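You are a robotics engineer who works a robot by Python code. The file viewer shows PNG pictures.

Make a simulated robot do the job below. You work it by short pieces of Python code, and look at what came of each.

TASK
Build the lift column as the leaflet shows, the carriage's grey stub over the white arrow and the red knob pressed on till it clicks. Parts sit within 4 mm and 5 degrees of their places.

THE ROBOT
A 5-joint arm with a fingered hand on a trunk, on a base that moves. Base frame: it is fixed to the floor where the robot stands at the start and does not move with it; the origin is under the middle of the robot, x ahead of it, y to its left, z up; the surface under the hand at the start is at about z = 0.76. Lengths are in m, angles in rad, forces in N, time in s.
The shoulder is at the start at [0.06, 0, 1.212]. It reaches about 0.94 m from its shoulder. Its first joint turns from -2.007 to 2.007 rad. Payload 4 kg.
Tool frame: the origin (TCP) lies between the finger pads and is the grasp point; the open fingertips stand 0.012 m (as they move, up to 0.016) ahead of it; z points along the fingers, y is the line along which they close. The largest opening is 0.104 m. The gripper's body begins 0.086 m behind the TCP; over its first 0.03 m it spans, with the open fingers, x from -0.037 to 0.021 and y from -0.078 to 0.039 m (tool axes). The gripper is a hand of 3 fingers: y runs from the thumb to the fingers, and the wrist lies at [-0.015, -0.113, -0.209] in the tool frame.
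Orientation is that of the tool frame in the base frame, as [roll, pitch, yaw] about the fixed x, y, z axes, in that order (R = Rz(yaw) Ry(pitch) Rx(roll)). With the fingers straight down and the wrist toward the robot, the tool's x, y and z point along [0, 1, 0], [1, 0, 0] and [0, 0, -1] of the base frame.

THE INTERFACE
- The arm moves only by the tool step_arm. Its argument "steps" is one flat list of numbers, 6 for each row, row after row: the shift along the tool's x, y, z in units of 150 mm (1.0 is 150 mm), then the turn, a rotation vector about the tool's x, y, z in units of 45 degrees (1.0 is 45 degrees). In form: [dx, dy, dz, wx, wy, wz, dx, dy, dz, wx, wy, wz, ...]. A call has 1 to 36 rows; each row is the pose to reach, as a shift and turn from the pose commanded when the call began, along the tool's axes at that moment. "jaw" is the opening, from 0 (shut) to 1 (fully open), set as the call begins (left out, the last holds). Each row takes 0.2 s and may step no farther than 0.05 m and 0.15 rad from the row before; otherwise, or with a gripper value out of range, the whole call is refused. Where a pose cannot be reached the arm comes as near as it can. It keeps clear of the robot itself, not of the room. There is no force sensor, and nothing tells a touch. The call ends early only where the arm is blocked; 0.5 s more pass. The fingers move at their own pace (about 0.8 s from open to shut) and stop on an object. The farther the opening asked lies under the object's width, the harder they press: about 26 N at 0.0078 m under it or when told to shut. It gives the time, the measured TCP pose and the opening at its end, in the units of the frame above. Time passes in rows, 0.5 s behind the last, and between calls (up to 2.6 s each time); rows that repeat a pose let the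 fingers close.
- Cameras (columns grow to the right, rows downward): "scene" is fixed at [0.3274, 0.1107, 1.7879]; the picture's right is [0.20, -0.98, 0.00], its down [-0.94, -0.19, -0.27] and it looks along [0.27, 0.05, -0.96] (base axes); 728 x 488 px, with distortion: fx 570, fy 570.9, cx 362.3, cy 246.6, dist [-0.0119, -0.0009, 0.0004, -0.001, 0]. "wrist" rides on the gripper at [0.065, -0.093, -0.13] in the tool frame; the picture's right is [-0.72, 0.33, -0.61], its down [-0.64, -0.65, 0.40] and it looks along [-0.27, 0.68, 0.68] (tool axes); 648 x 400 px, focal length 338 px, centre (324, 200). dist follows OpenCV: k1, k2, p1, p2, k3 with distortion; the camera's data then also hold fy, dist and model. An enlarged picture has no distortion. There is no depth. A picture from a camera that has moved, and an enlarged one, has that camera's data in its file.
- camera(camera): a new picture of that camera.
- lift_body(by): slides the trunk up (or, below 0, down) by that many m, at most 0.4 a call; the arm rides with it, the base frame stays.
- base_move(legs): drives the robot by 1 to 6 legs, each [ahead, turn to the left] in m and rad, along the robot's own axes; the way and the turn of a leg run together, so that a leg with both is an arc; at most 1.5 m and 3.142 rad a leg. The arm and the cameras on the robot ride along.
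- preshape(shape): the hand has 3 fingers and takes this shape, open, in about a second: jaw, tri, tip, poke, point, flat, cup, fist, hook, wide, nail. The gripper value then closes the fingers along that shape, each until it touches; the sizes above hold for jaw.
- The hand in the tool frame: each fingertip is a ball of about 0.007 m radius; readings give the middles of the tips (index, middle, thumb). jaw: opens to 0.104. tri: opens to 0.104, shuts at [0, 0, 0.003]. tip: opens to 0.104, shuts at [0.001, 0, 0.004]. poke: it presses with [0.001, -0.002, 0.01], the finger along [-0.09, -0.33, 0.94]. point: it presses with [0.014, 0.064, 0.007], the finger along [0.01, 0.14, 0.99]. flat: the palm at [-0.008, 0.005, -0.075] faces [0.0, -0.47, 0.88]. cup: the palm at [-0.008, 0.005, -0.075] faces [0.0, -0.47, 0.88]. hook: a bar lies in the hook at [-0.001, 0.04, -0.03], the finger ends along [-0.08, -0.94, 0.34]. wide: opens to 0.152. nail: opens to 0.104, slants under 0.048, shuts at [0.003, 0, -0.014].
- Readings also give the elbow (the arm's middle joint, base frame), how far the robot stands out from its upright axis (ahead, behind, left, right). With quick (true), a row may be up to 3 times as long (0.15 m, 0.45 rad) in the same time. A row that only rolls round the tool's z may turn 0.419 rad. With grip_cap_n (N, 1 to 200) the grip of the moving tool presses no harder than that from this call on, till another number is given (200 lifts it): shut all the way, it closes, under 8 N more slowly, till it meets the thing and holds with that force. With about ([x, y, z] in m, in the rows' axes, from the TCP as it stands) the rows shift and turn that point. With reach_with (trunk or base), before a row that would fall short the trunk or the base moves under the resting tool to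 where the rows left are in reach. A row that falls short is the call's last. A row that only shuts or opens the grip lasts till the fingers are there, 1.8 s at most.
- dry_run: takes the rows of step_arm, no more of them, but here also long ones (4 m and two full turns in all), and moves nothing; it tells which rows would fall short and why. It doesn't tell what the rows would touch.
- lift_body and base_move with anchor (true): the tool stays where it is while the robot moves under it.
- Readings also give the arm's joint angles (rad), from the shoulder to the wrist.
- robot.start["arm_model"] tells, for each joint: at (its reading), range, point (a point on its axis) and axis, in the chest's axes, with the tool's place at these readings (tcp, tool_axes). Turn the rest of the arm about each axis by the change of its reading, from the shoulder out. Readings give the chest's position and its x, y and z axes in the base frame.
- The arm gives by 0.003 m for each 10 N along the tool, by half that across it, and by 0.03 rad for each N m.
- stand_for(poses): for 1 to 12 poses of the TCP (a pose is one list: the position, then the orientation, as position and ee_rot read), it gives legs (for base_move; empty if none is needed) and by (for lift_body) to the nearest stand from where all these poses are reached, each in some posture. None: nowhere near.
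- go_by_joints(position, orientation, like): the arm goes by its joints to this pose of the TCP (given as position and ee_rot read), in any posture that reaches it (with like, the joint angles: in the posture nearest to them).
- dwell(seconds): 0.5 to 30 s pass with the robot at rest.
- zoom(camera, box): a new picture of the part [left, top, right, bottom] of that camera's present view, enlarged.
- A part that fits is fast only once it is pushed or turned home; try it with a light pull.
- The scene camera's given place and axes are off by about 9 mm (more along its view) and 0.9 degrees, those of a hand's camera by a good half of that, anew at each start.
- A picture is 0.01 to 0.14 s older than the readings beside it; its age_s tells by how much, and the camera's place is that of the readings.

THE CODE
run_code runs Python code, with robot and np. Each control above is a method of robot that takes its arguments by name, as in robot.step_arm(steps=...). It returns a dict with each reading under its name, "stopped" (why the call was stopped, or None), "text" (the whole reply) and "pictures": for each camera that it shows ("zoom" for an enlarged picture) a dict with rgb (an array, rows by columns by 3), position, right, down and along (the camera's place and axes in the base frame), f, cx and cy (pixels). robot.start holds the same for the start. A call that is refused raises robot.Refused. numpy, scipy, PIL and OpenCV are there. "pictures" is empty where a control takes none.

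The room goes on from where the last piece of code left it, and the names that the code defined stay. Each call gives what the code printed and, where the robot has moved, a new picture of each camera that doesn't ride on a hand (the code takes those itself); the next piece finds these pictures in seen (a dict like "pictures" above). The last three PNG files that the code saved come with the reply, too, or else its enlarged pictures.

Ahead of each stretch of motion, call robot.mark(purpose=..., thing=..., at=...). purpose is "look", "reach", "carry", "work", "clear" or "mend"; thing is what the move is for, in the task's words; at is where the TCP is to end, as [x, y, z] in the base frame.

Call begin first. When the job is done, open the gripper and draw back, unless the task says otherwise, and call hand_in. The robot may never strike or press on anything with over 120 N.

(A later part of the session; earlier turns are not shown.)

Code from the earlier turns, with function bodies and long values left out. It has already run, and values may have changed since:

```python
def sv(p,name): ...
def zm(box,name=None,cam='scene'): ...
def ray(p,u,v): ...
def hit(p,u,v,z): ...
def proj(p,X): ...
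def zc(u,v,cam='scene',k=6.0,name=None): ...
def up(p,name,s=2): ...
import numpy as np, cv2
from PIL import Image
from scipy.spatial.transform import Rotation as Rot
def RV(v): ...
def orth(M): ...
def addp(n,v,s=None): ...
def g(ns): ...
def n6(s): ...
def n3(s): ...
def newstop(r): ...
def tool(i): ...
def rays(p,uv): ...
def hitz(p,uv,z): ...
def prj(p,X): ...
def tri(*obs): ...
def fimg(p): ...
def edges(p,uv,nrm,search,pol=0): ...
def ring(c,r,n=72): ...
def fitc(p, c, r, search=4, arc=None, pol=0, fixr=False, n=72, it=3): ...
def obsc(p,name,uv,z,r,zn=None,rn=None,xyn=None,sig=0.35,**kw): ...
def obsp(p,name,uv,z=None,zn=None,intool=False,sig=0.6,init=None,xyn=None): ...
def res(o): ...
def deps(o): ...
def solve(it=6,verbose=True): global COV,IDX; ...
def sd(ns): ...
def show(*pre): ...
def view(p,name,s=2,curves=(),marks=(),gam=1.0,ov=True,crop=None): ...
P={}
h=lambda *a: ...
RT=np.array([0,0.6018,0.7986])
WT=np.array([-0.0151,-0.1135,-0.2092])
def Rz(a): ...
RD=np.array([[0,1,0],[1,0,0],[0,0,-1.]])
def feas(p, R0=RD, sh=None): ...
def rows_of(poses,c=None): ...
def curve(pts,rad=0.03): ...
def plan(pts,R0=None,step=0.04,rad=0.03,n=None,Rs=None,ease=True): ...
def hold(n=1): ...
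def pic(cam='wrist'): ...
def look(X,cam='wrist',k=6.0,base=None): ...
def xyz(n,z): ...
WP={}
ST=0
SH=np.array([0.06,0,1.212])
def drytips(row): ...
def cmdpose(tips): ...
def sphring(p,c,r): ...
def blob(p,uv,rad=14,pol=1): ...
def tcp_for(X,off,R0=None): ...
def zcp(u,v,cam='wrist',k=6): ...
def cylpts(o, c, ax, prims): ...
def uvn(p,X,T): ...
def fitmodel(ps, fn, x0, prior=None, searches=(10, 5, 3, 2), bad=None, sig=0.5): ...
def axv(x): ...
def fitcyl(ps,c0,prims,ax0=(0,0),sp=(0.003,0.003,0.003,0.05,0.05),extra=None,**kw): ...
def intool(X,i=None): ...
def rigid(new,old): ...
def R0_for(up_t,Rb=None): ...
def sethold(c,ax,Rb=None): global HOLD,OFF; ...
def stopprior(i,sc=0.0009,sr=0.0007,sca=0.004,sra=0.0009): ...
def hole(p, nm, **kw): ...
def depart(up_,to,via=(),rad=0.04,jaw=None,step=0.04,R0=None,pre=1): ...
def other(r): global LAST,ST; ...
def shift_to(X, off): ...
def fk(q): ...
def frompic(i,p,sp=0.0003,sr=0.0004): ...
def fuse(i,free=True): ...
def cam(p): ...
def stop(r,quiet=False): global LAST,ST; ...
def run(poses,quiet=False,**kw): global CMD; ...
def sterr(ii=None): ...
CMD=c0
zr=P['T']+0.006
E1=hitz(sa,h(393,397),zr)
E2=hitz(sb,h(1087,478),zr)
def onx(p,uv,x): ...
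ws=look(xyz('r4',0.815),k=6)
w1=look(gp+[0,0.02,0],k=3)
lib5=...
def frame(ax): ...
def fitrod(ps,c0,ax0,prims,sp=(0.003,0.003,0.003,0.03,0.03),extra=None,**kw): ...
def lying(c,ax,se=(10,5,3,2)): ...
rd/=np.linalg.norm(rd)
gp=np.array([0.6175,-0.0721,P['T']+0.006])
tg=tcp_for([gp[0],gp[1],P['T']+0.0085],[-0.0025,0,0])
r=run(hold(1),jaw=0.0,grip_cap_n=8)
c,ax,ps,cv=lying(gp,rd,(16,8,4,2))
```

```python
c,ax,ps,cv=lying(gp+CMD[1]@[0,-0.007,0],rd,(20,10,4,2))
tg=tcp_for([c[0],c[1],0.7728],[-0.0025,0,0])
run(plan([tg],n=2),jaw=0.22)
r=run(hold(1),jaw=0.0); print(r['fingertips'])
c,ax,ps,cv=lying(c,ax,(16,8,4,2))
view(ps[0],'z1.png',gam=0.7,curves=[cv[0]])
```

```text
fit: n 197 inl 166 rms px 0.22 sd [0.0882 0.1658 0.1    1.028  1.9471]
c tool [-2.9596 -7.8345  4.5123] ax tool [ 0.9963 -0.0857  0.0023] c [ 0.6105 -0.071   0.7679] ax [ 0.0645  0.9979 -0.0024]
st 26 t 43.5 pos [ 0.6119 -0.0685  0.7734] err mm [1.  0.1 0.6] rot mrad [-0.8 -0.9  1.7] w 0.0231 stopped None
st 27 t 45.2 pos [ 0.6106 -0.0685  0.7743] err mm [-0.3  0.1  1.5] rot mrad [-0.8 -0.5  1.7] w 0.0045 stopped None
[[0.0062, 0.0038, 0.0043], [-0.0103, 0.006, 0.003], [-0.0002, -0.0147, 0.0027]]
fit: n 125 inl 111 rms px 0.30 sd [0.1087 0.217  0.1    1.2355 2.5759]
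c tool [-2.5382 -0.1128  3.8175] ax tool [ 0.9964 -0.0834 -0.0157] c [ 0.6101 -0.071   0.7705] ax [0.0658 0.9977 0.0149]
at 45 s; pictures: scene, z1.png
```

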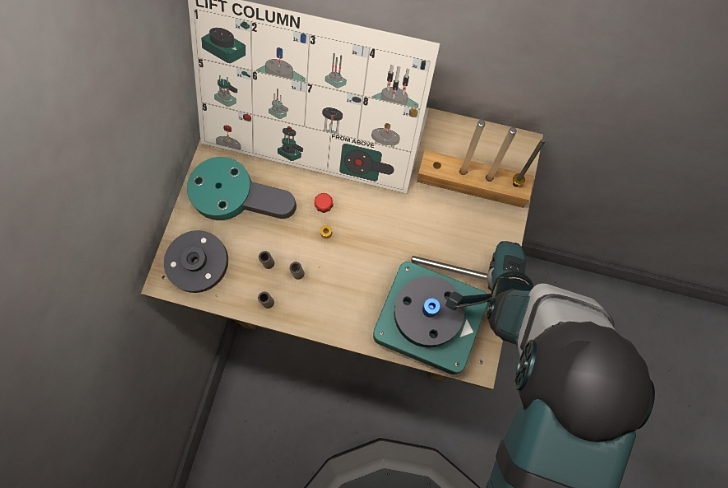

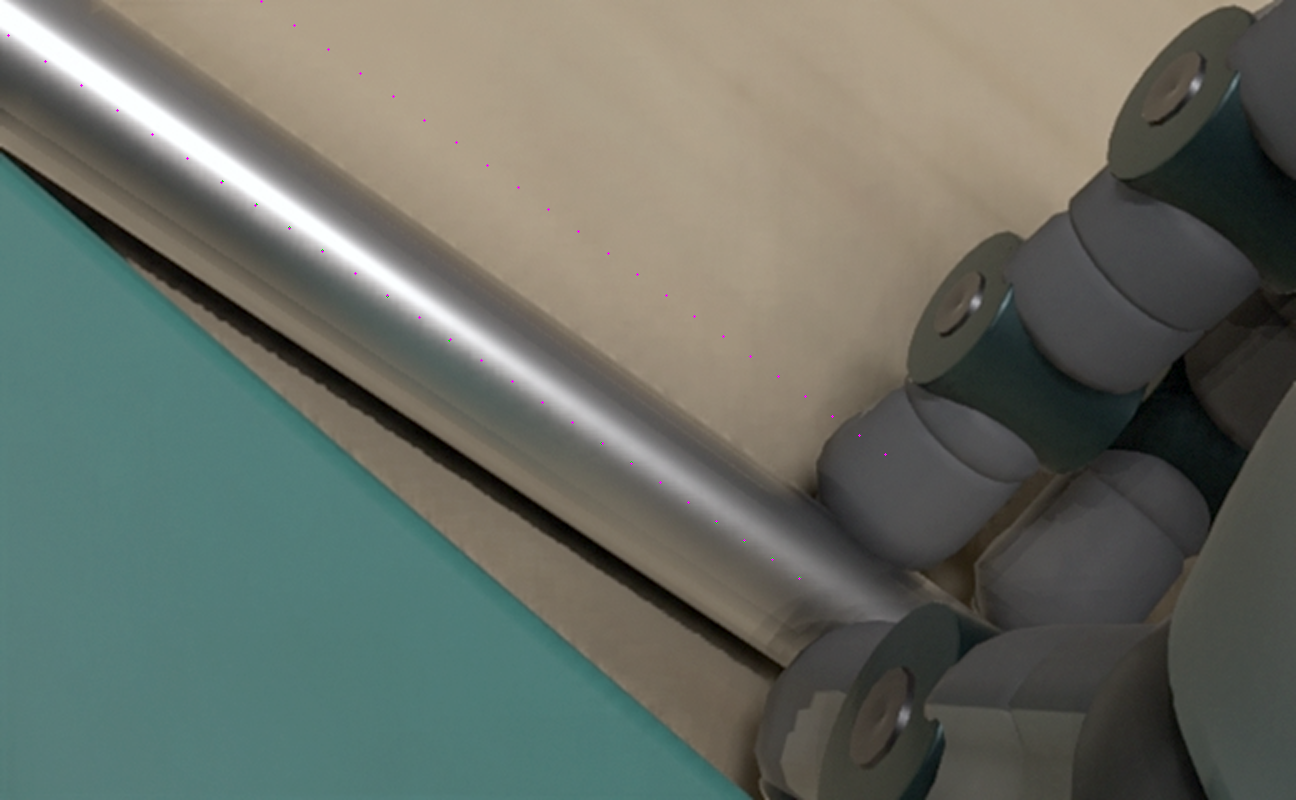

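```python
c,ax,ps,cv=lying(c+CMD[1]@[0,-0.005,0.003],rd,(20,10,4,2))
mv=-rd*0.030+np.array([0.012,0,0])
run(plan([CMD[0]+mv+[0,0,-0.0007]],n=4)); print(LAST['fingertips'])
c,ax,ps,cv=lying(c+mv,ax,(24,10,4,2))
view(ps[0],'z1.png',gam=0.7,curves=[cv[0]]); view(ps[2],'z2.png',gam=0.7,curves=[cv[2]])
```

```text
fit: n 185 inl 137 rms px 0.26 sd [0.1009 0.1846 0.1    1.1795 2.1466]
c tool [-2.5767 -5.8236  6.5699] ax tool [ 0.9972 -0.0747  0.0007] c [ 0.6045 -0.0702  0.7677] ax [ 0.0745  0.9972 -0.0015]
st 28 t 46.3 pos [ 0.6211 -0.097   0.774 ] err mm [0.6 1.5 1.9] rot mrad [0.9 1.1 1.5] w 0.0043 stopped None
[[0.0063, 0.0025, 0.0043], [-0.0103, 0.006, 0.003], [0.0007, -0.0163, 0.0024]]
fit: n 198 inl 165 rms px 0.43 sd [0.0965 0.1914 0.1    1.179  2.3322]
c tool [-4.2505 -4.3087  9.1419] ax tool [ 0.9928 -0.1196 -0.0115] c [ 0.6161 -0.1003  0.7648] ax [0.079  0.9968 0.0123]
at 46 s; pictures: scene, z1.png, z2.png
```

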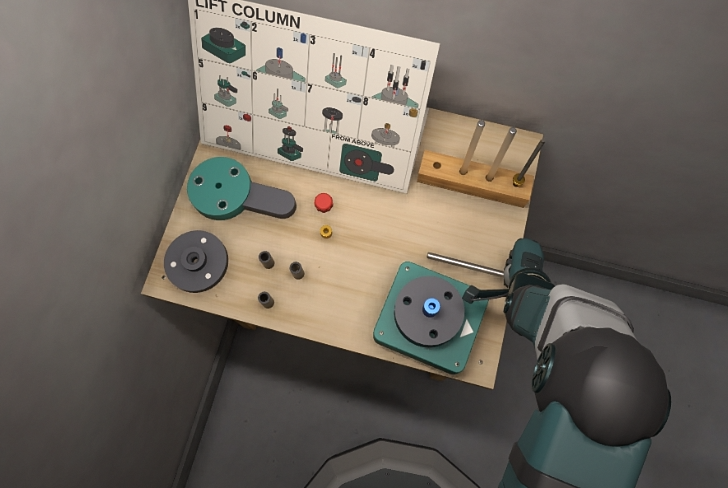

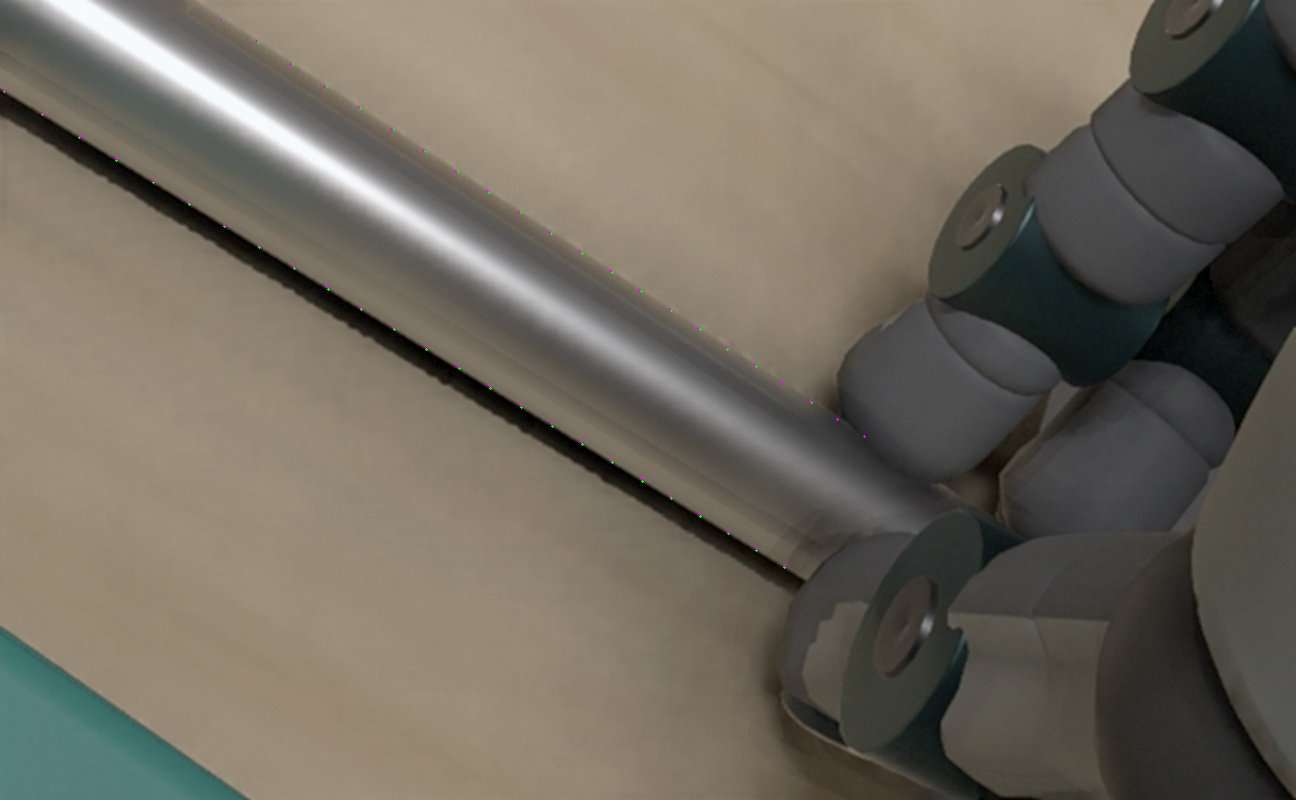

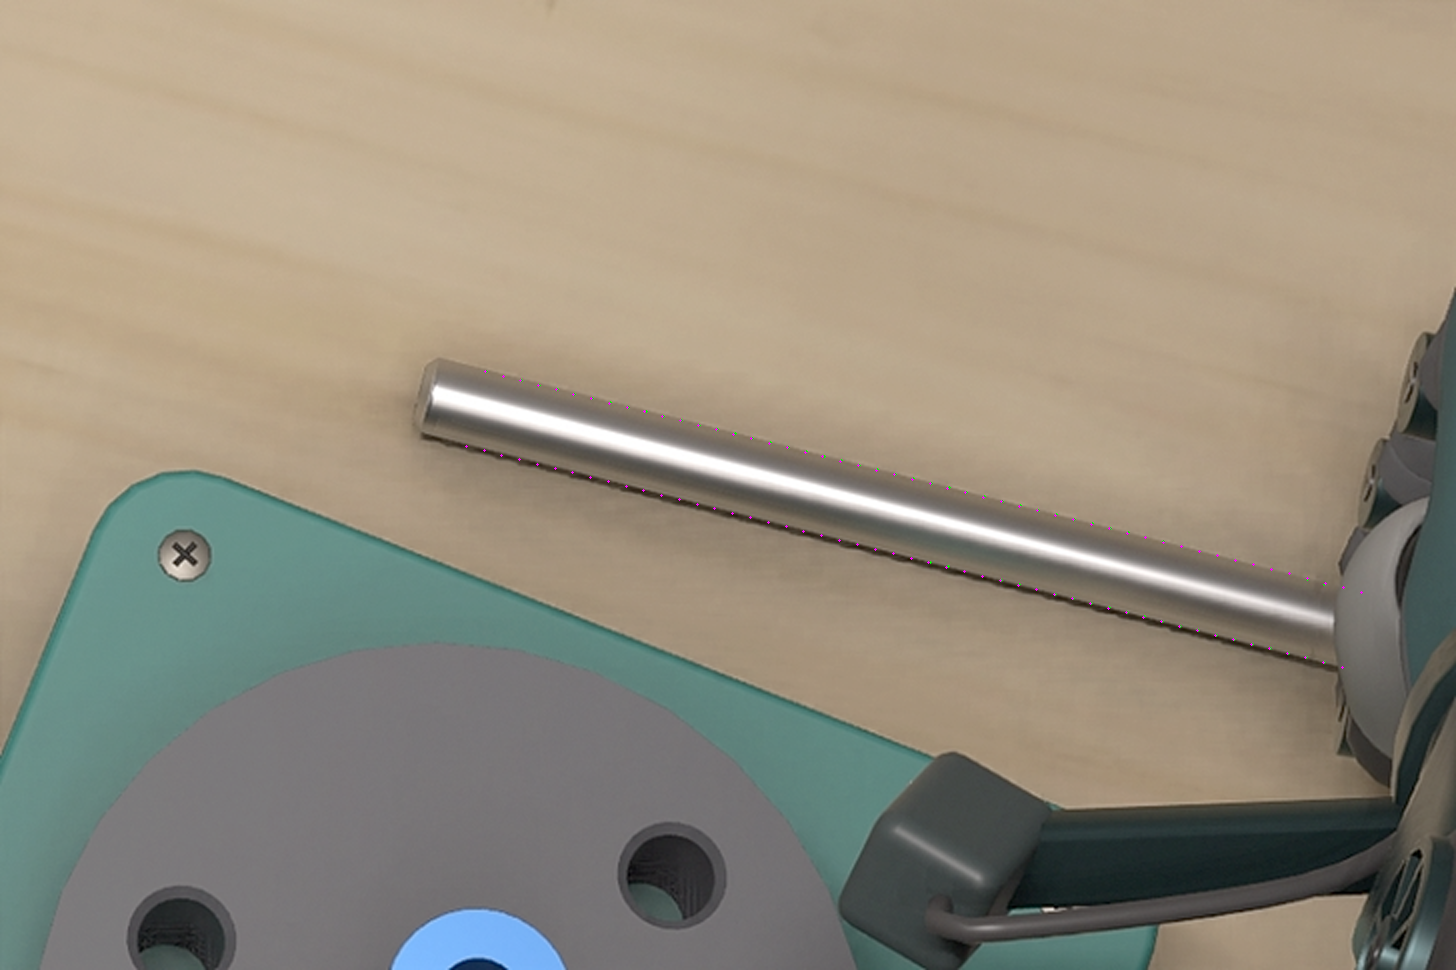

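```python
E1=hitz(ps[2],h(419,395),zr); rd=np.array([0.077,0.997,0]); E2=E1-rd*0.22; print(E1,E2)
gp=E2+rd*0.038; print(gp)
run(hold(1),jaw=0.26,quiet=True)
tg=tcp_for(gp,[-0.0025,-0.001,0.002])
run(plan([[tg[0],tg[1],CMD[0][2]+0.002],tg],rad=0.003,n=5))
c,ax,ps,cv=lying(gp,rd,(16,8,4,2))
view(ps[0],'z1.png',gam=0.7,curves=[cv[0]])
r=run(hold(1),jaw=0.0); print(r['fingertips'])
c,ax,ps,cv=lying(c,ax,(24,12,4,2))
view(ps[0],'z2.png',gam=0.7,curves=[cv[0]]); view(ps[2],'z3.png',gam=0.7,curves=[cv[2]])
```

```text
[0.6285 0.0583 0.7672] [ 0.6115 -0.161   0.7672]
[ 0.6145 -0.1231  0.7672]
st 30 t 49.3 pos [ 0.6176 -0.1211  0.7699] err mm [ 1.6 -0.1  0.7] rot mrad [0.3 0.3 1.3] w 0.0264 stopped None
fit: n 197 inl 196 rms px 0.13 sd [0.0807 0.1554 0.1    0.894  1.749 ]
c tool [-2.9608 -3.8841  3.0197] ax tool [ 0.9883 -0.1524 -0.0002] c [ 0.6131 -0.123   0.7669] ax [0.0863 0.9963 0.0004]
st 31 t 50.6 pos [ 0.6174 -0.1211  0.7698] err mm [ 1.4 -0.2  0.6] rot mrad [-0.1  0.9  1.9] w 0.0097 stopped None
[[0.0061, 0.0065, 0.0044], [-0.0112, 0.0109, 0.0033], [0.0003, -0.0153, 0.0031]]
fit: n 196 inl 196 rms px 0.21 sd [0.0796 0.1539 0.1    0.8886 1.7505]
c tool [-2.9276 -3.9392  1.5497] ax tool [ 0.9886 -0.1505  0.0044] c [ 0.6129 -0.123   0.7683] ax [ 0.0876  0.9961 -0.0045]
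at 51 s; pictures: scene, z1.png, z2.png, z3.png
```

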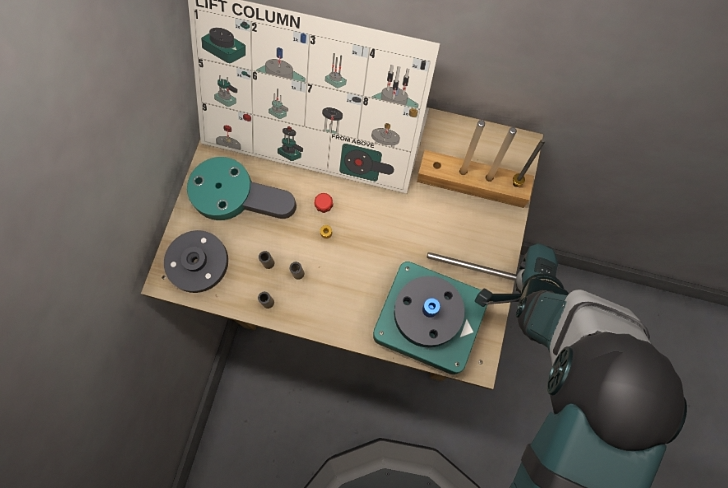

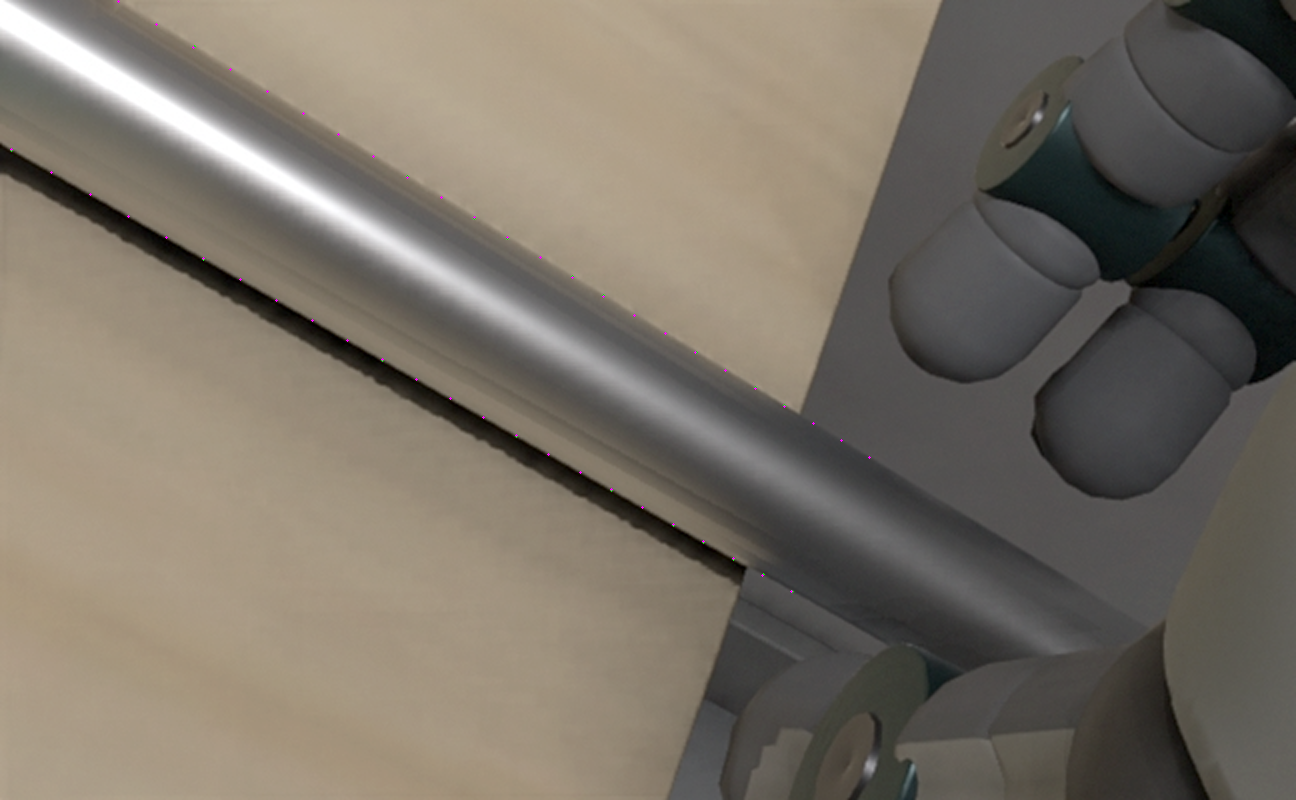

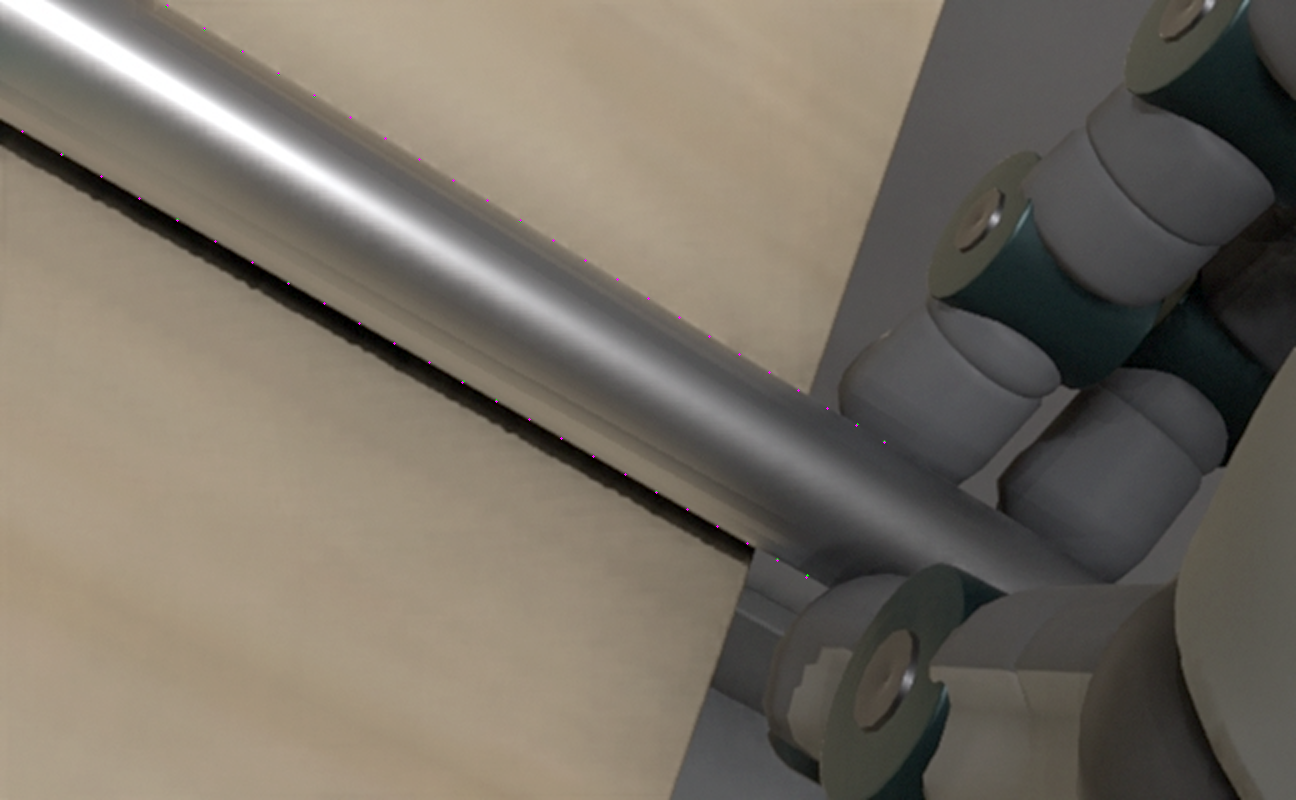

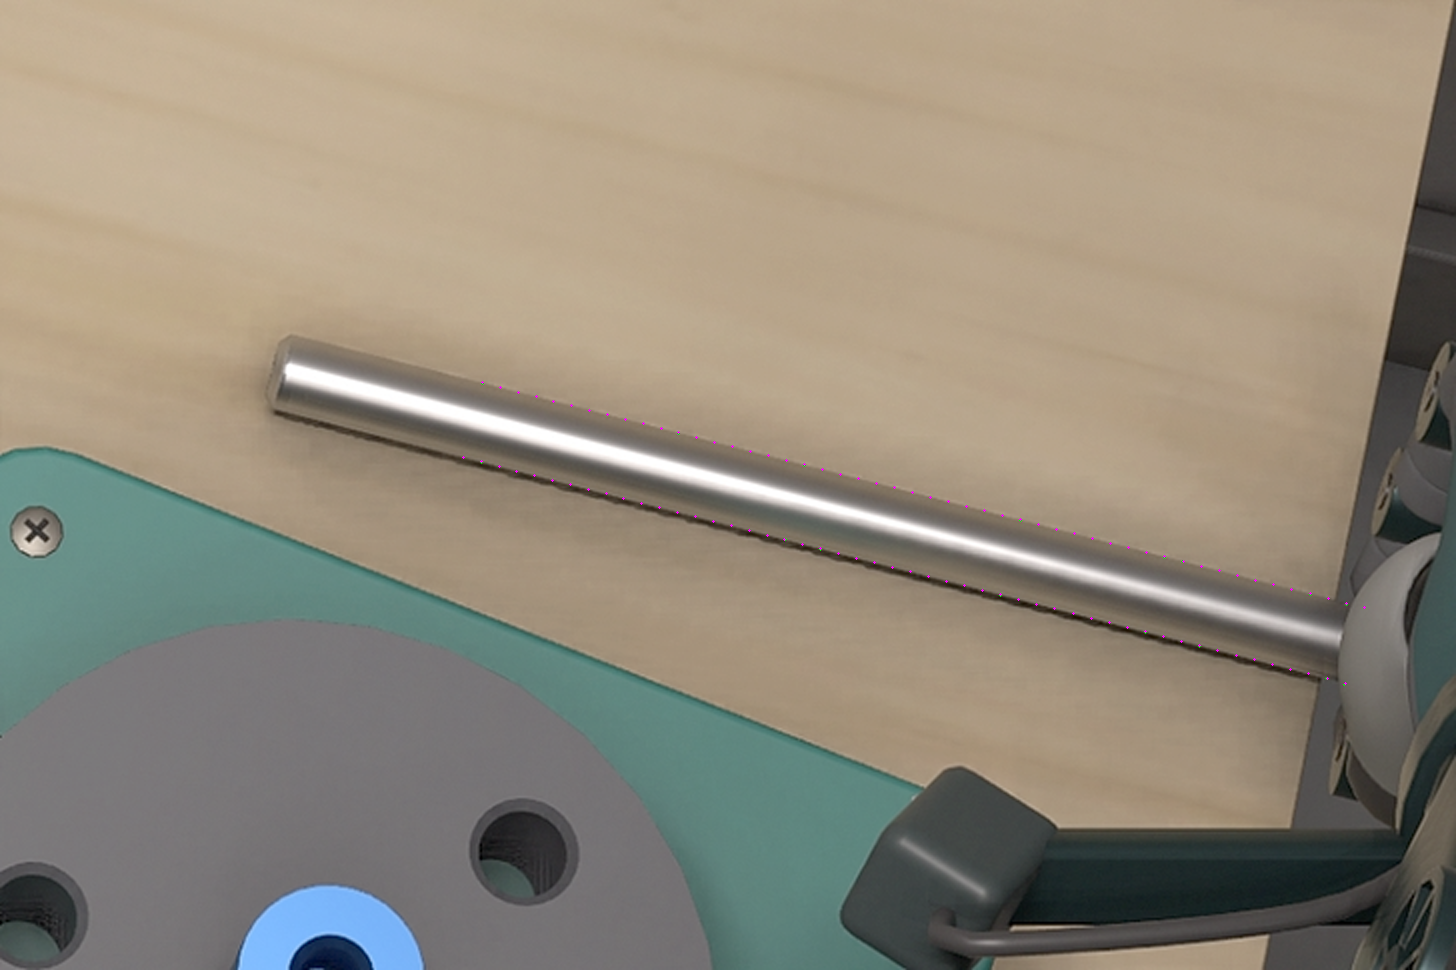

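```python
def rodedge(box=[240,215,348,281.67]):
    p=zm(box,None,'wrist'); p['cam']='wrist'; p['stop']=ST; return p
def track(c,ax):
    p=rodedge(); o,R=tool(ST)
    c2,ax2,cv=fitrod([p],c,ax,[('side',0.012,0.00595,0.04,30)],sp=(0.0001,0.003,0.0001,0.0003,0.02) if False else (0.002,0.002,0.0001,0.01,0.01),searches=(20,8,3))
    print('  t',LAST['clock'],'tool',intool(c2)*1e3,R.T@ax2,LAST['fingertips'],LAST['width']); return c2,ax2,p
c,ax,p0=track(c,ax)
for k in range(2):
    stop(robot.dwell(seconds=1.5),quiet=True); c,ax,p1=track(c,ax)
Image.fromarray(np.vstack([p0['rgb'],p1['rgb']])).resize((972,1200)).save('z1.png')
```

```text
fit: n 56 inl 47 rms px 0.29 sd [0.1457 0.2737 0.1    4.498  8.0845]
  t 50.6 tool [-2.8364 -3.311   2.5331] [ 0.9887 -0.1496  0.0106] [[0.0061, 0.0065, 0.0044], [-0.0112, 0.0109, 0.0033], [0.0003, -0.0153, 0.0031]] 0.0097
fit: n 56 inl 50 rms px 0.36 sd [0.1454 0.2712 0.1    4.5066 8.0015]
  t 52.1 tool [-2.8924 -3.2947  2.5181] [ 0.989  -0.1467  0.0188] [[0.0062, 0.0059, 0.0037], [-0.0098, 0.009, 0.0046], [0.0003, -0.0153, 0.0031]] 0.0077
fit: n 56 inl 50 rms px 0.36 sd [0.147  0.2739 0.1    4.5238 8.1297]
  t 53.6 tool [-3.3241 -3.3022  2.0868] [ 0.9897 -0.1408  0.0272] [[0.0065, 0.0065, 0.0041], [-0.0098, 0.009, 0.0046], [0.0003, -0.0153, 0.0031]] 0.0083
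at 54 s; pictures: scene, z1.png
```

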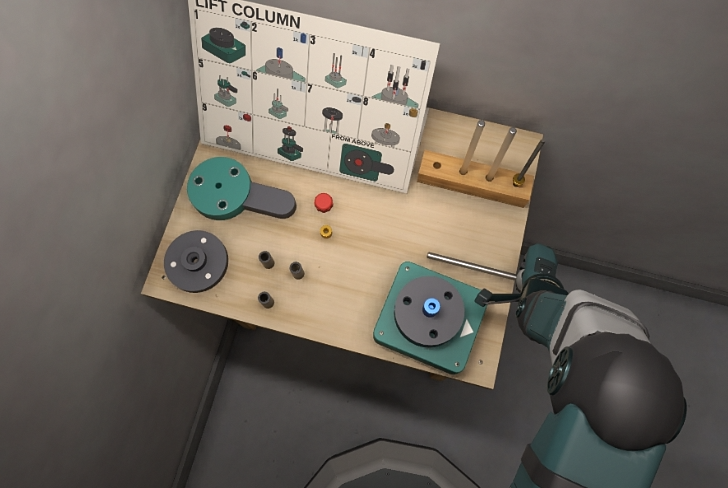

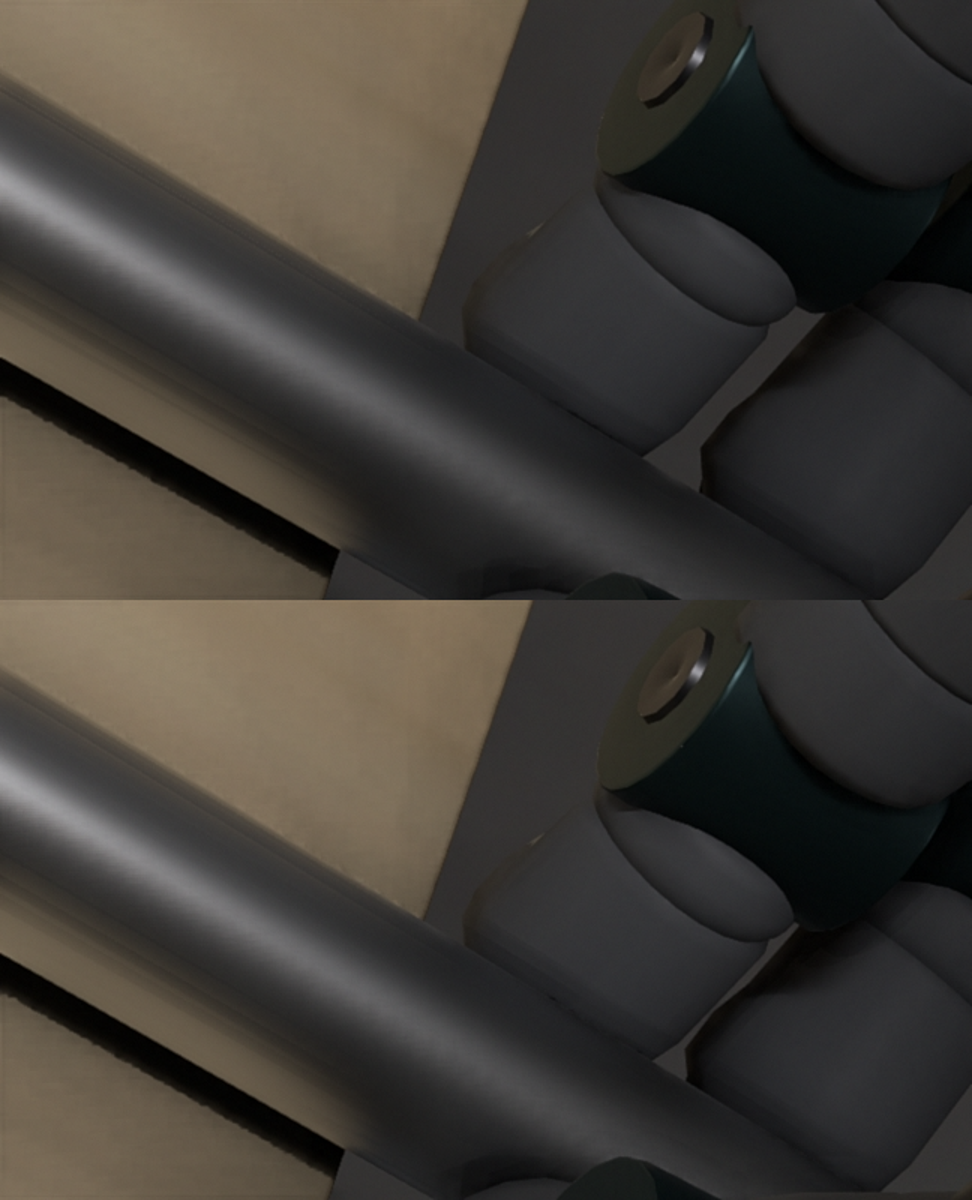

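```python
RC=intool(c); RA=tool(ST)[1].T@ax
run(plan([CMD[0]+[0,0,0.018],CMD[0]+[0.006,0.04,0.022]],rad=0.012,n=7)); print(LAST['fingertips'])
o,R=tool(ST); c=o+R@RC; far=np.array([c[0]+0.02,c[1]+0.18,zr]); 
pa=look(c+[0,0.03,0],k=3); sa=look(c+[0.01,0.11,0],'scene')
view(pa,'z1.png',gam=0.7,curves=[np.linspace(c,c+R@RA*0.182,100)]); view(sa,'z2.png',curves=[np.linspace(c,c+R@RA*0.182,100)]); up(WP,'w.png')
```

```text
st 34 t 55.5 pos [ 0.6219 -0.0805  0.7914] err mm [-0.2  0.4  0.2] rot mrad [ 1.3  0.2 -0.8] w 0.0083 stopped None
[[0.0065, 0.0065, 0.0041], [-0.0097, 0.0082, 0.0032], [0.001, -0.0147, 0.003]]
at 55 s; pictures: scene, z1.png, z2.png, w.png
```

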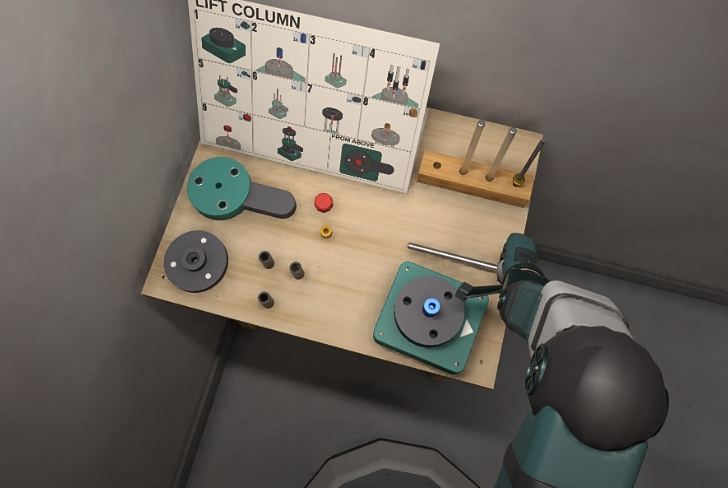

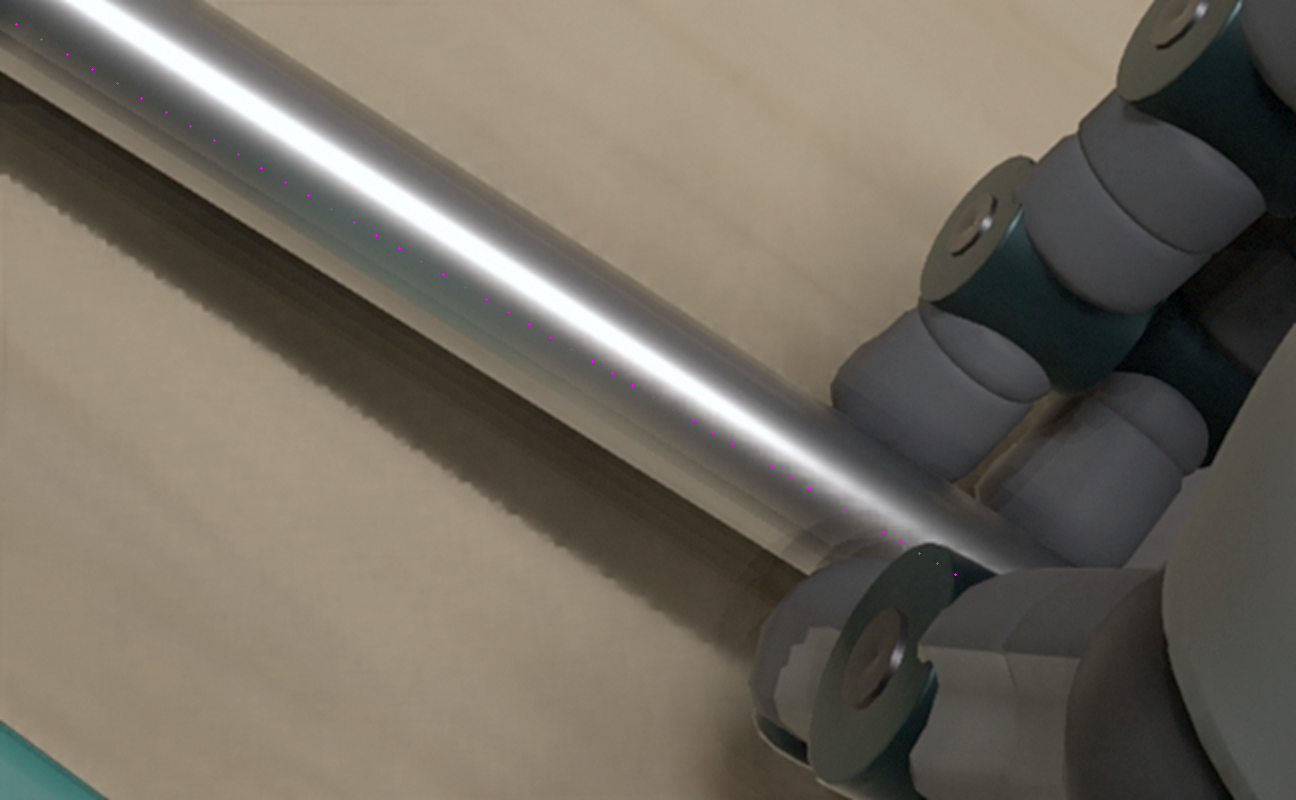

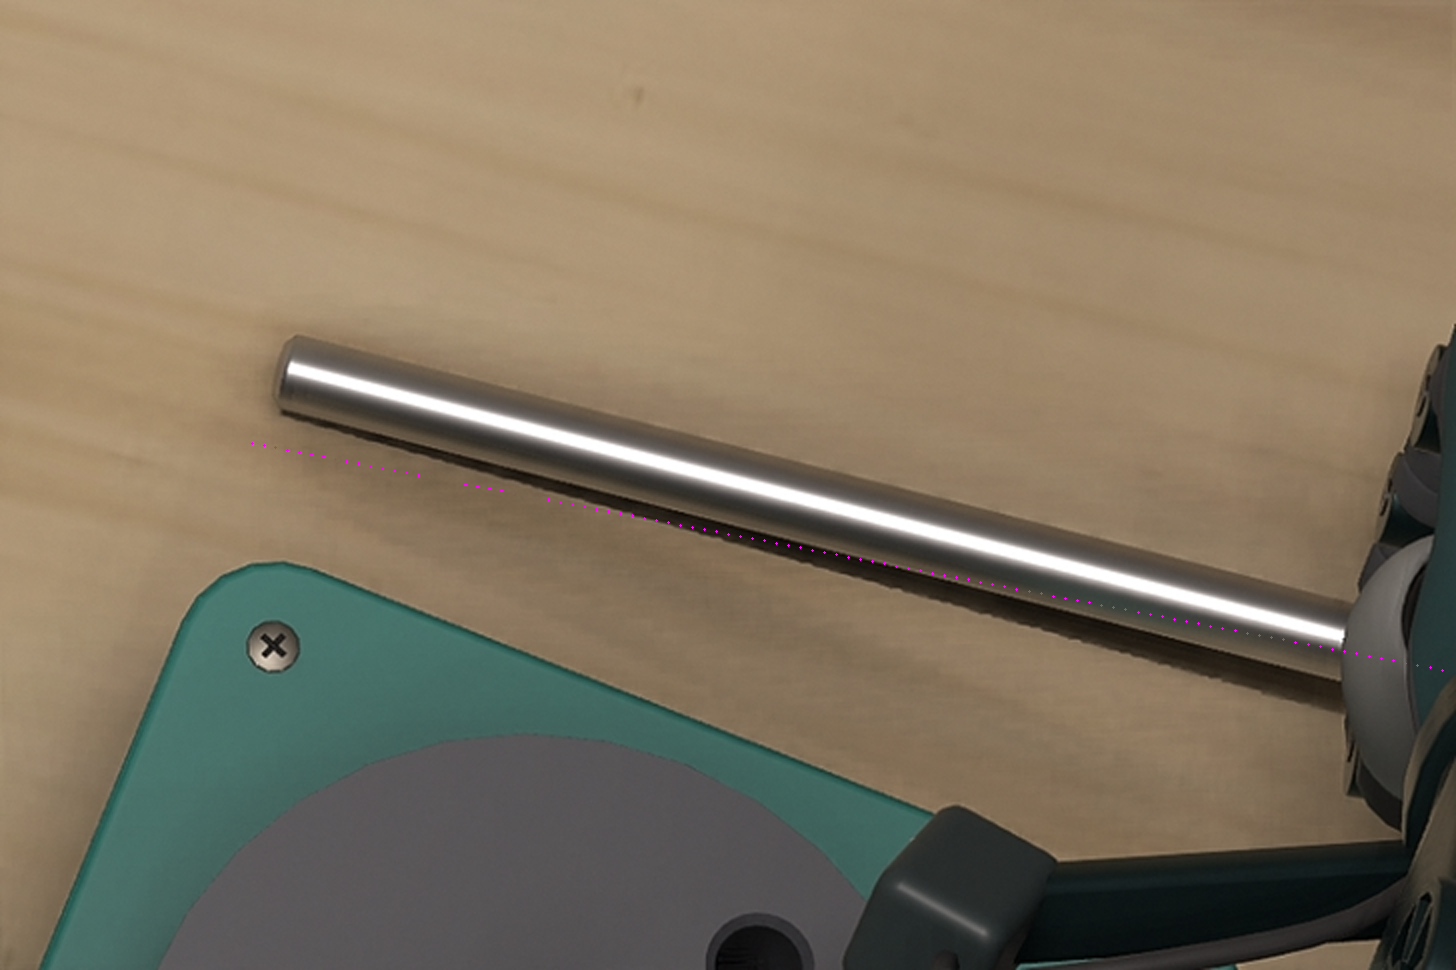

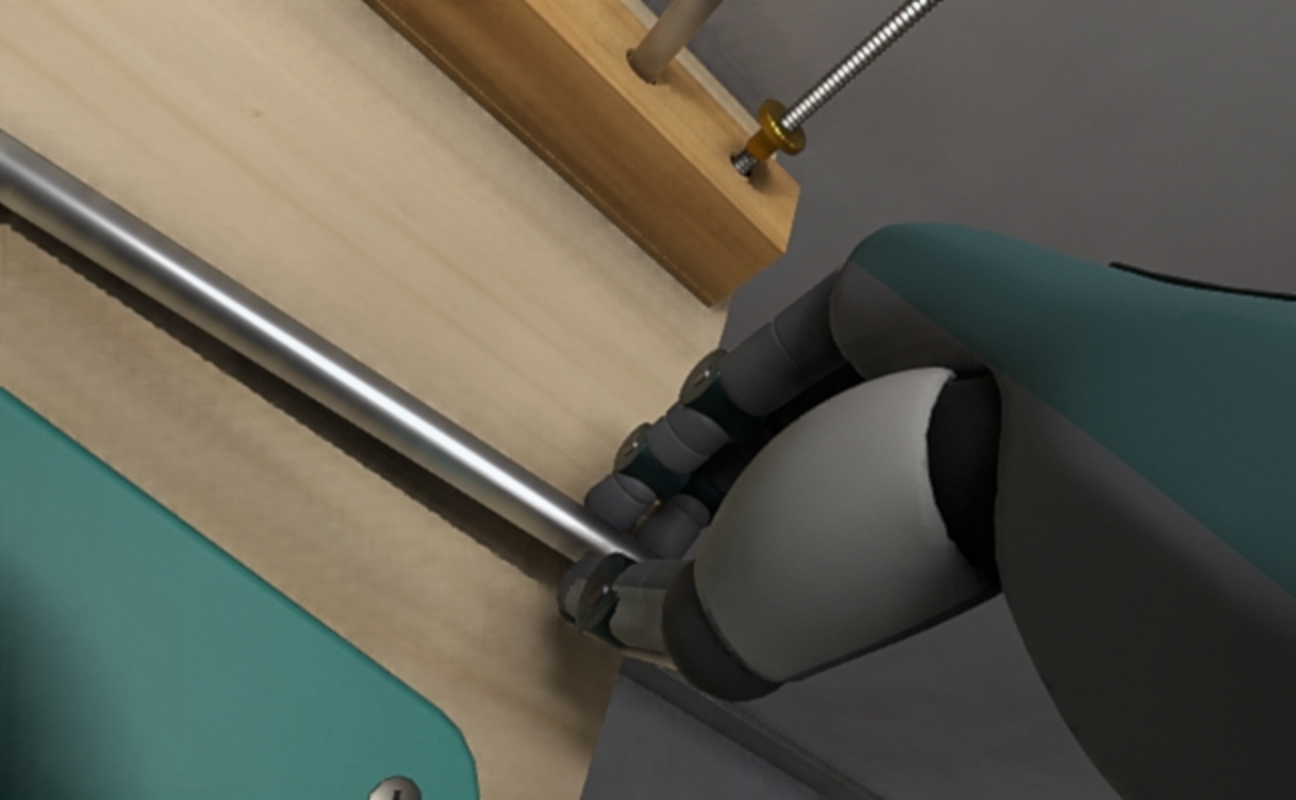

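```python
lib6=r'''
def pose_rp(phi,rho):
    # roll axis phi from straight down, hand rolled by rho (tool x goes down for rho>0); yaw still free
    return RV([0,-(phi-np.arccos(RT[2])),0])@RD@RV(-RT/np.linalg.norm(RT)*rho)
def seg(a,b,r,n=6): return [(np.array(a)+(np.array(b)-np.array(a))*t,r if np.isscalar(r) else r[0]+(r[1]-r[0])*t) for t in np.linspace(0,1,n)]
def handballs(w=0.02):
    y=w/2+0.007; B=[]
    for x in (0.006,-0.011): B+=[('fing',*q) for q in seg([x,y,0.004],[x*1.3,y*0.8+0.016,-0.035],0.008)+seg([x*1.3,y*0.8+0.016,-0.035],[x*1.6-0.002,0.022,-0.085],0.010)]
    B+=[('thumb',*q) for q in seg([0,-y,0.003],[0,-y*0.5-0.028,-0.045],(0.008,0.012))+seg([0,-y*0.5-0.028,-0.05],[0,-0.045,-0.10],(0.016,0.024))]
    B+=[('palm',*q) for q in seg([-0.008,0.008,-0.095],[-0.012,-0.05,-0.135],0.029)]
    B+=[('wrist',*q) for q in seg([-0.015,-0.072,-0.155],WT,(0.04,0.052))]
    B+=[('cam',np.array([0.068,-0.101,-0.138]),0.022)]+[('cam',*q) for q in seg([0.068,-0.101,-0.138],[0.015,-0.068,-0.15],0.01)]
    return B
def elbow(wp,sh=None):
    sh=SH if sh is None else sh; v=wp-sh; d=np.linalg.norm(v); a,b=0.3414,0.3566
    x=(d*d+a*a-b*b)/(2*d); hh=np.sqrt(max(a*a-x*x,0)); e=v/d; u=np.array([0,0,1.])-e*e[2]; u/=np.linalg.norm(u); return sh+e*x+u*hh
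def dcyl(X,c,r,z0,z1):
    a=np.hypot(X[0]-c[0],X[1]-c[1])-r; b=max(z0-X[2],X[2]-z1); return np.hypot(max(a,0),max(b,0))+min(max(a,b),0)
def dbox(X,c,yaw,hs):
    q=np.abs(Rz(-yaw)@(X-c))-hs; return np.linalg.norm(np.maximum(q,0))+min(q.max(),0)
def obstacles():
    D=xyz('D',0); T=P['T']
    O={'table':lambda X:dbox(X,np.array([0.68,0.215,T-0.02]),-0.075,np.array([0.255,0.33,0.02])),
       'block':lambda X:dbox(X,np.array([D[0]-0.002,D[1]-0.010,T+0.026]),-0.215,np.array([0.072,0.081,0.027])),
       'disk':lambda X:dcyl(X,D,0.058,T,P['disk.z']),'coupler':lambda X:dcyl(X,D,0.0125,T,P['disk.z']+0.036),
       'rack':lambda X:dbox(X,np.array([0.788,-0.008,T+0.021]),-0.083,np.array([0.025,0.105,0.021])),
       'leaflet':lambda X:np.hypot(max(0.105-X[1],0),max(-((X[0]-0.747-0.072*(X[1]-0.11))*0.88-(X[2]-T)*0.47),0)),
       'wall':lambda X:min(0.60-X[1],0.93-X[0])}
    for k,v in CYL.items(): O[k]=(lambda v:lambda X:dcyl(X,*v))(v)
    return O
def clear(poses,w=0.02,skip=(),extra=(),sh=None,n=5):
    O=obstacles(); best={}; HB=handballs(w)+list(extra)
    for i,(p,R) in enumerate(poses):
        wp=p+R@WT; balls=[(nm,p+R@c,r) for nm,c,r in HB]+[('fore',*q) for q in seg(wp,elbow(wp,sh),0.055)]
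        for nm,X,r in balls:
            for k,f in O.items():
                if k in skip or (nm,k) in skip: continue
                d=f(X)-r
                if d<best.get((nm,k),(9,))[0]: best[(nm,k)]=(d,i)
    print('clear',[(k,round(v[0]*1e3),v[1]) for k,v in sorted(best.items(),key=lambda kv:kv[1][0])[:n]])
def steps_ok(pp):
    q=[CMD]+pp; return max(np.linalg.norm(a[0]-b[0]) for a,b in zip(q,q[1:])),max(np.linalg.norm(Rot.from_matrix(a[1].T@b[1]).as_rotvec()) for a,b in zip(q,q[1:]))
'''
open('lib6.py','w').write(lib6); exec(lib6)
CYL={'rod2':(xyz('r2',0),0.006,0.76,0.986),'rod3':(xyz('r3',0),0.006,0.76,0.986),'screw':(xyz('r4',0),0.004,0.76,0.976),'knob':([0.693,0.268],0.018,0.76,0.785),'bush':(xyz('bush',0),0.011,0.76,0.777)}
F0=hitz(sa,h(280,372),zr); print(F0, pose_rp(np.pi/2,np.pi/2))
c,ax,cv=fitrod([pa,sa],c,(F0-c)/np.linalg.norm(F0-c),[('side',0.012,0.00595,0.17,60)],sp=(0.002,0.002,0.0001,0.05,0.05),searches=(16,8,4,2))
o,R=tool(ST); RC=intool(c); RA=R.T@ax; LL=np.linalg.norm(F0-c); print(RC*1e3,RA,LL)
```

```text
[0.6408 0.096  0.7672] [[-0.      0.6018  0.7986]
 [ 0.      0.7986 -0.6018]
 [-1.     -0.     -0.    ]]
fit: n 168 inl 148 rms px 0.28 sd [0.0922 0.2148 0.1    1.346  3.8134]
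[-3.6886 -1.6931  5.6103] [ 0.9933 -0.0504  0.1038] 0.18201962210483502
at 55 s; pictures: none, as the robot has not moved
```

```python
SIDE=pose_rp(np.pi/2,np.pi/2)
RC=np.array([-0.0035,-0.004,0.0024]); RA=np.array([0.991,-0.065,0.115]); RA/=np.linalg.norm(RA)
Rf=R0_for(-RA,SIDE); rr=Rf@RT; phf=np.arccos(-rr[2]); print(np.degrees(phf))
from scipy.optimize import brentq
rhof=min(np.linspace(1,2,1001),key=lambda q:(pose_rp(phf,q)@RA)[2]); print(np.degrees(rhof),pose_rp(phf,rhof)@RA)
def arc(F1,n=22,lift=0.05,s0=0.62,pw=1.0):
    out=[]; ph0=np.arccos(RT[2]); 
    def at(s):
        R0=pose_rp(ph0+(phf-ph0)*s**pw,rhof*s); u=min(s/0.7,1); u=u*u*(3-2*u)
        F=F0+(F1-F0)*u+np.array([0,0,lift])*(max(s-s0,0)/(1-s0))**1.5
        return tcp_for(F,RC+RA*LL,R0),R0
    e0=CMD[0]-at(0)[0]
    for t in np.arange(1,n+1)/n:
        s=0.5*t+0.5*t*t*(3-2*t); p,R0=at(s); p=p+e0*(1-min(1,s*3))**2; out.append((p,feas(p,R0)))
    print('start offset',e0*1e3); return out
for F1,pw in [((0.66,0.12),1.0),((0.67,0.15),1.0),((0.68,0.12),1.3)]:
    pp=arc(np.array([*F1,zr-0.003]),pw=pw); print(F1,pw,steps_ok(pp)); clear(pp,n=7)
pp=arc(np.array([0.67,0.14,zr-0.003]),pw=1.15)
for p,R in pp[::2]: print(p,R@RA,p+R@(RC+RA*LL))
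print(robot.dry_run(steps=rows_of(pp))['text'])
```

```text
86.9771411407968
83.0215845144563 [-0.      0.0002 -1.    ]
start offset [-4.6712  0.1493  0.6628]
(0.66, 0.12) 1.0 (np.float64(0.019297028261736508), np.float64(0.1104294302264934))
clear [(('fing', 'table'), 23, 0), (('thumb', 'table'), 23, 0), (('cam', 'coupler'), 24, 13), (('thumb', 'block'), 28, 0), (('fing', 'rod2'), 41, 11), (('fing', 'rod3'), 45, 9), (('cam', 'disk'), 56, 13)]
start offset [-4.6712  0.1493  0.6628]
(0.67, 0.15) 1.0 (np.float64(0.022785208159437895), np.float64(0.11325428827318357))
clear [(('fing', 'table'), 23, 0), (('thumb', 'table'), 23, 0), (('thumb', 'block'), 28, 0), (('fing', 'rod2'), 31, 10), (('cam', 'coupler'), 34, 5), (('fing', 'rod3'), 42, 8), (('cam', 'disk'), 56, 13)]
start offset [-4.6712  0.1493  0.6628]
(0.68, 0.12) 1.3 (np.float64(0.020678759034601927), np.float64(0.11224078597591751))
clear [(('fing', 'rod2'), 12, 11), (('fing', 'table'), 22, 0), (('fing', 'rod3'), 23, 9), (('thumb', 'table'), 23, 0), (('thumb', 'block'), 29, 0), (('cam', 'coupler'), 36, 0), (('thumb', 'rod2'), 42, 12)]
start offset [-4.6712  0.1493  0.6628]
[ 0.6287 -0.0806  0.7953] [ 0.0703  0.9879 -0.1384] [0.6371 0.0963 0.7677]
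[ 0.6469 -0.0764  0.8069] [-0.0168  0.9787 -0.2044] [0.6399 0.0982 0.7674]
[ 0.6704 -0.065   0.8228] [-0.1232  0.9472 -0.2959] [0.6446 0.1032 0.7668]
[ 0.6957 -0.0443  0.8426] [-0.2316  0.8821 -0.4101] [0.6509 0.1114 0.7661]
[ 0.7175 -0.015   0.865 ] [-0.319   0.7793 -0.5393] [0.6577 0.1215 0.7654]
[0.7313 0.0195 0.8877] [-0.3645  0.6456 -0.6711] [0.6642 0.1313 0.7648]
[0.7338 0.0536 0.9083] [-0.3576  0.4964 -0.791 ] [0.6688 0.1381 0.7643]
[0.7244 0.0821 0.9316] [-0.3026  0.3496 -0.8867] [0.67   0.14   0.7711]
[0.7085 0.1059 0.955 ] [-0.2172  0.2175 -0.9516] [0.67   0.14   0.7834]
[0.691  0.1254 0.9742] [-0.1216  0.109  -0.9866] [0.67   0.14   0.7969]
[0.6752 0.1397 0.9883] [-0.0349  0.029  -0.999 ] [0.67   0.14   0.8092]
every row is in reach
fingertips at the last pose, as now bent (base frame): [[0.675, 0.151, 0.988], [0.676, 0.15, 1.004], [0.667, 0.13, 0.991]]
at 55 s; pictures: scene
```

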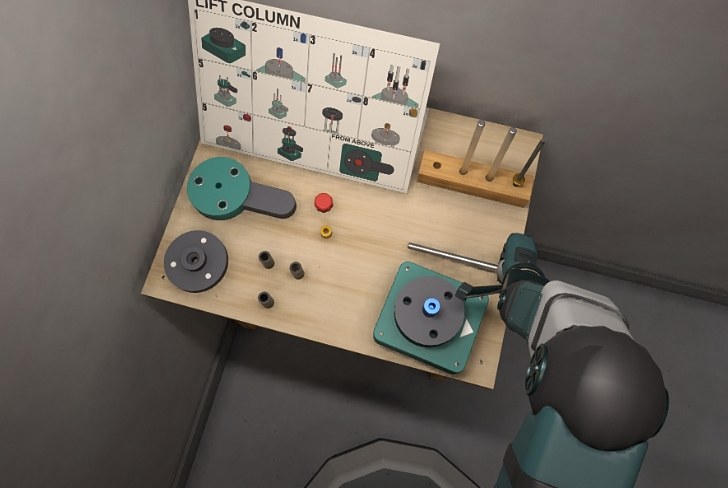

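```python
pp=arc(np.array([0.66,0.116,zr-0.003]),pw=1.0,n=22,lift=0.035,s0=0.66); print(steps_ok(pp)); clear(pp)
robot.mark(purpose='mend',thing='fallen rod',at=[float(x) for x in pp[-1][0]])
r=run(pp); print(r['fingertips'],r['joint angles']); HOLD=CMD[1].copy()
up(WP,'w.png'); o,R=tool(ST)
sa=look(o+[0,0,-0.06],'scene'); view(sa,'z1.png',curves=[np.linspace(o+R@(RC-RA*0.038),o+R@(RC+RA*LL),60)])
```

```text
start offset [-4.6712  0.1493  0.6628]
(np.float64(0.01890042695676013), np.float64(0.11001664475979943))
clear [(('cam', 'coupler'), 20, 14), (('fing', 'table'), 23, 0), (('thumb', 'table'), 23, 0), (('thumb', 'block'), 28, 0), (('fing', 'rod2'), 42, 11)]
st 35 t 60.3 pos [0.6599 0.1214 0.9793] err mm [0.8 0.5 1. ] rot mrad [-0.6  3.3 -0.2] w 0.0002 stopped None
[[0.0061, 0.004, 0.0043], [-0.0109, 0.0034, 0.0044], [-0.0004, -0.0073, 0.0032]] [-0.253, 1.007, 0.0, 2.039, 0.0, -1.419, -1.449]
at 60 s; pictures: scene, w.png, z1.png
```

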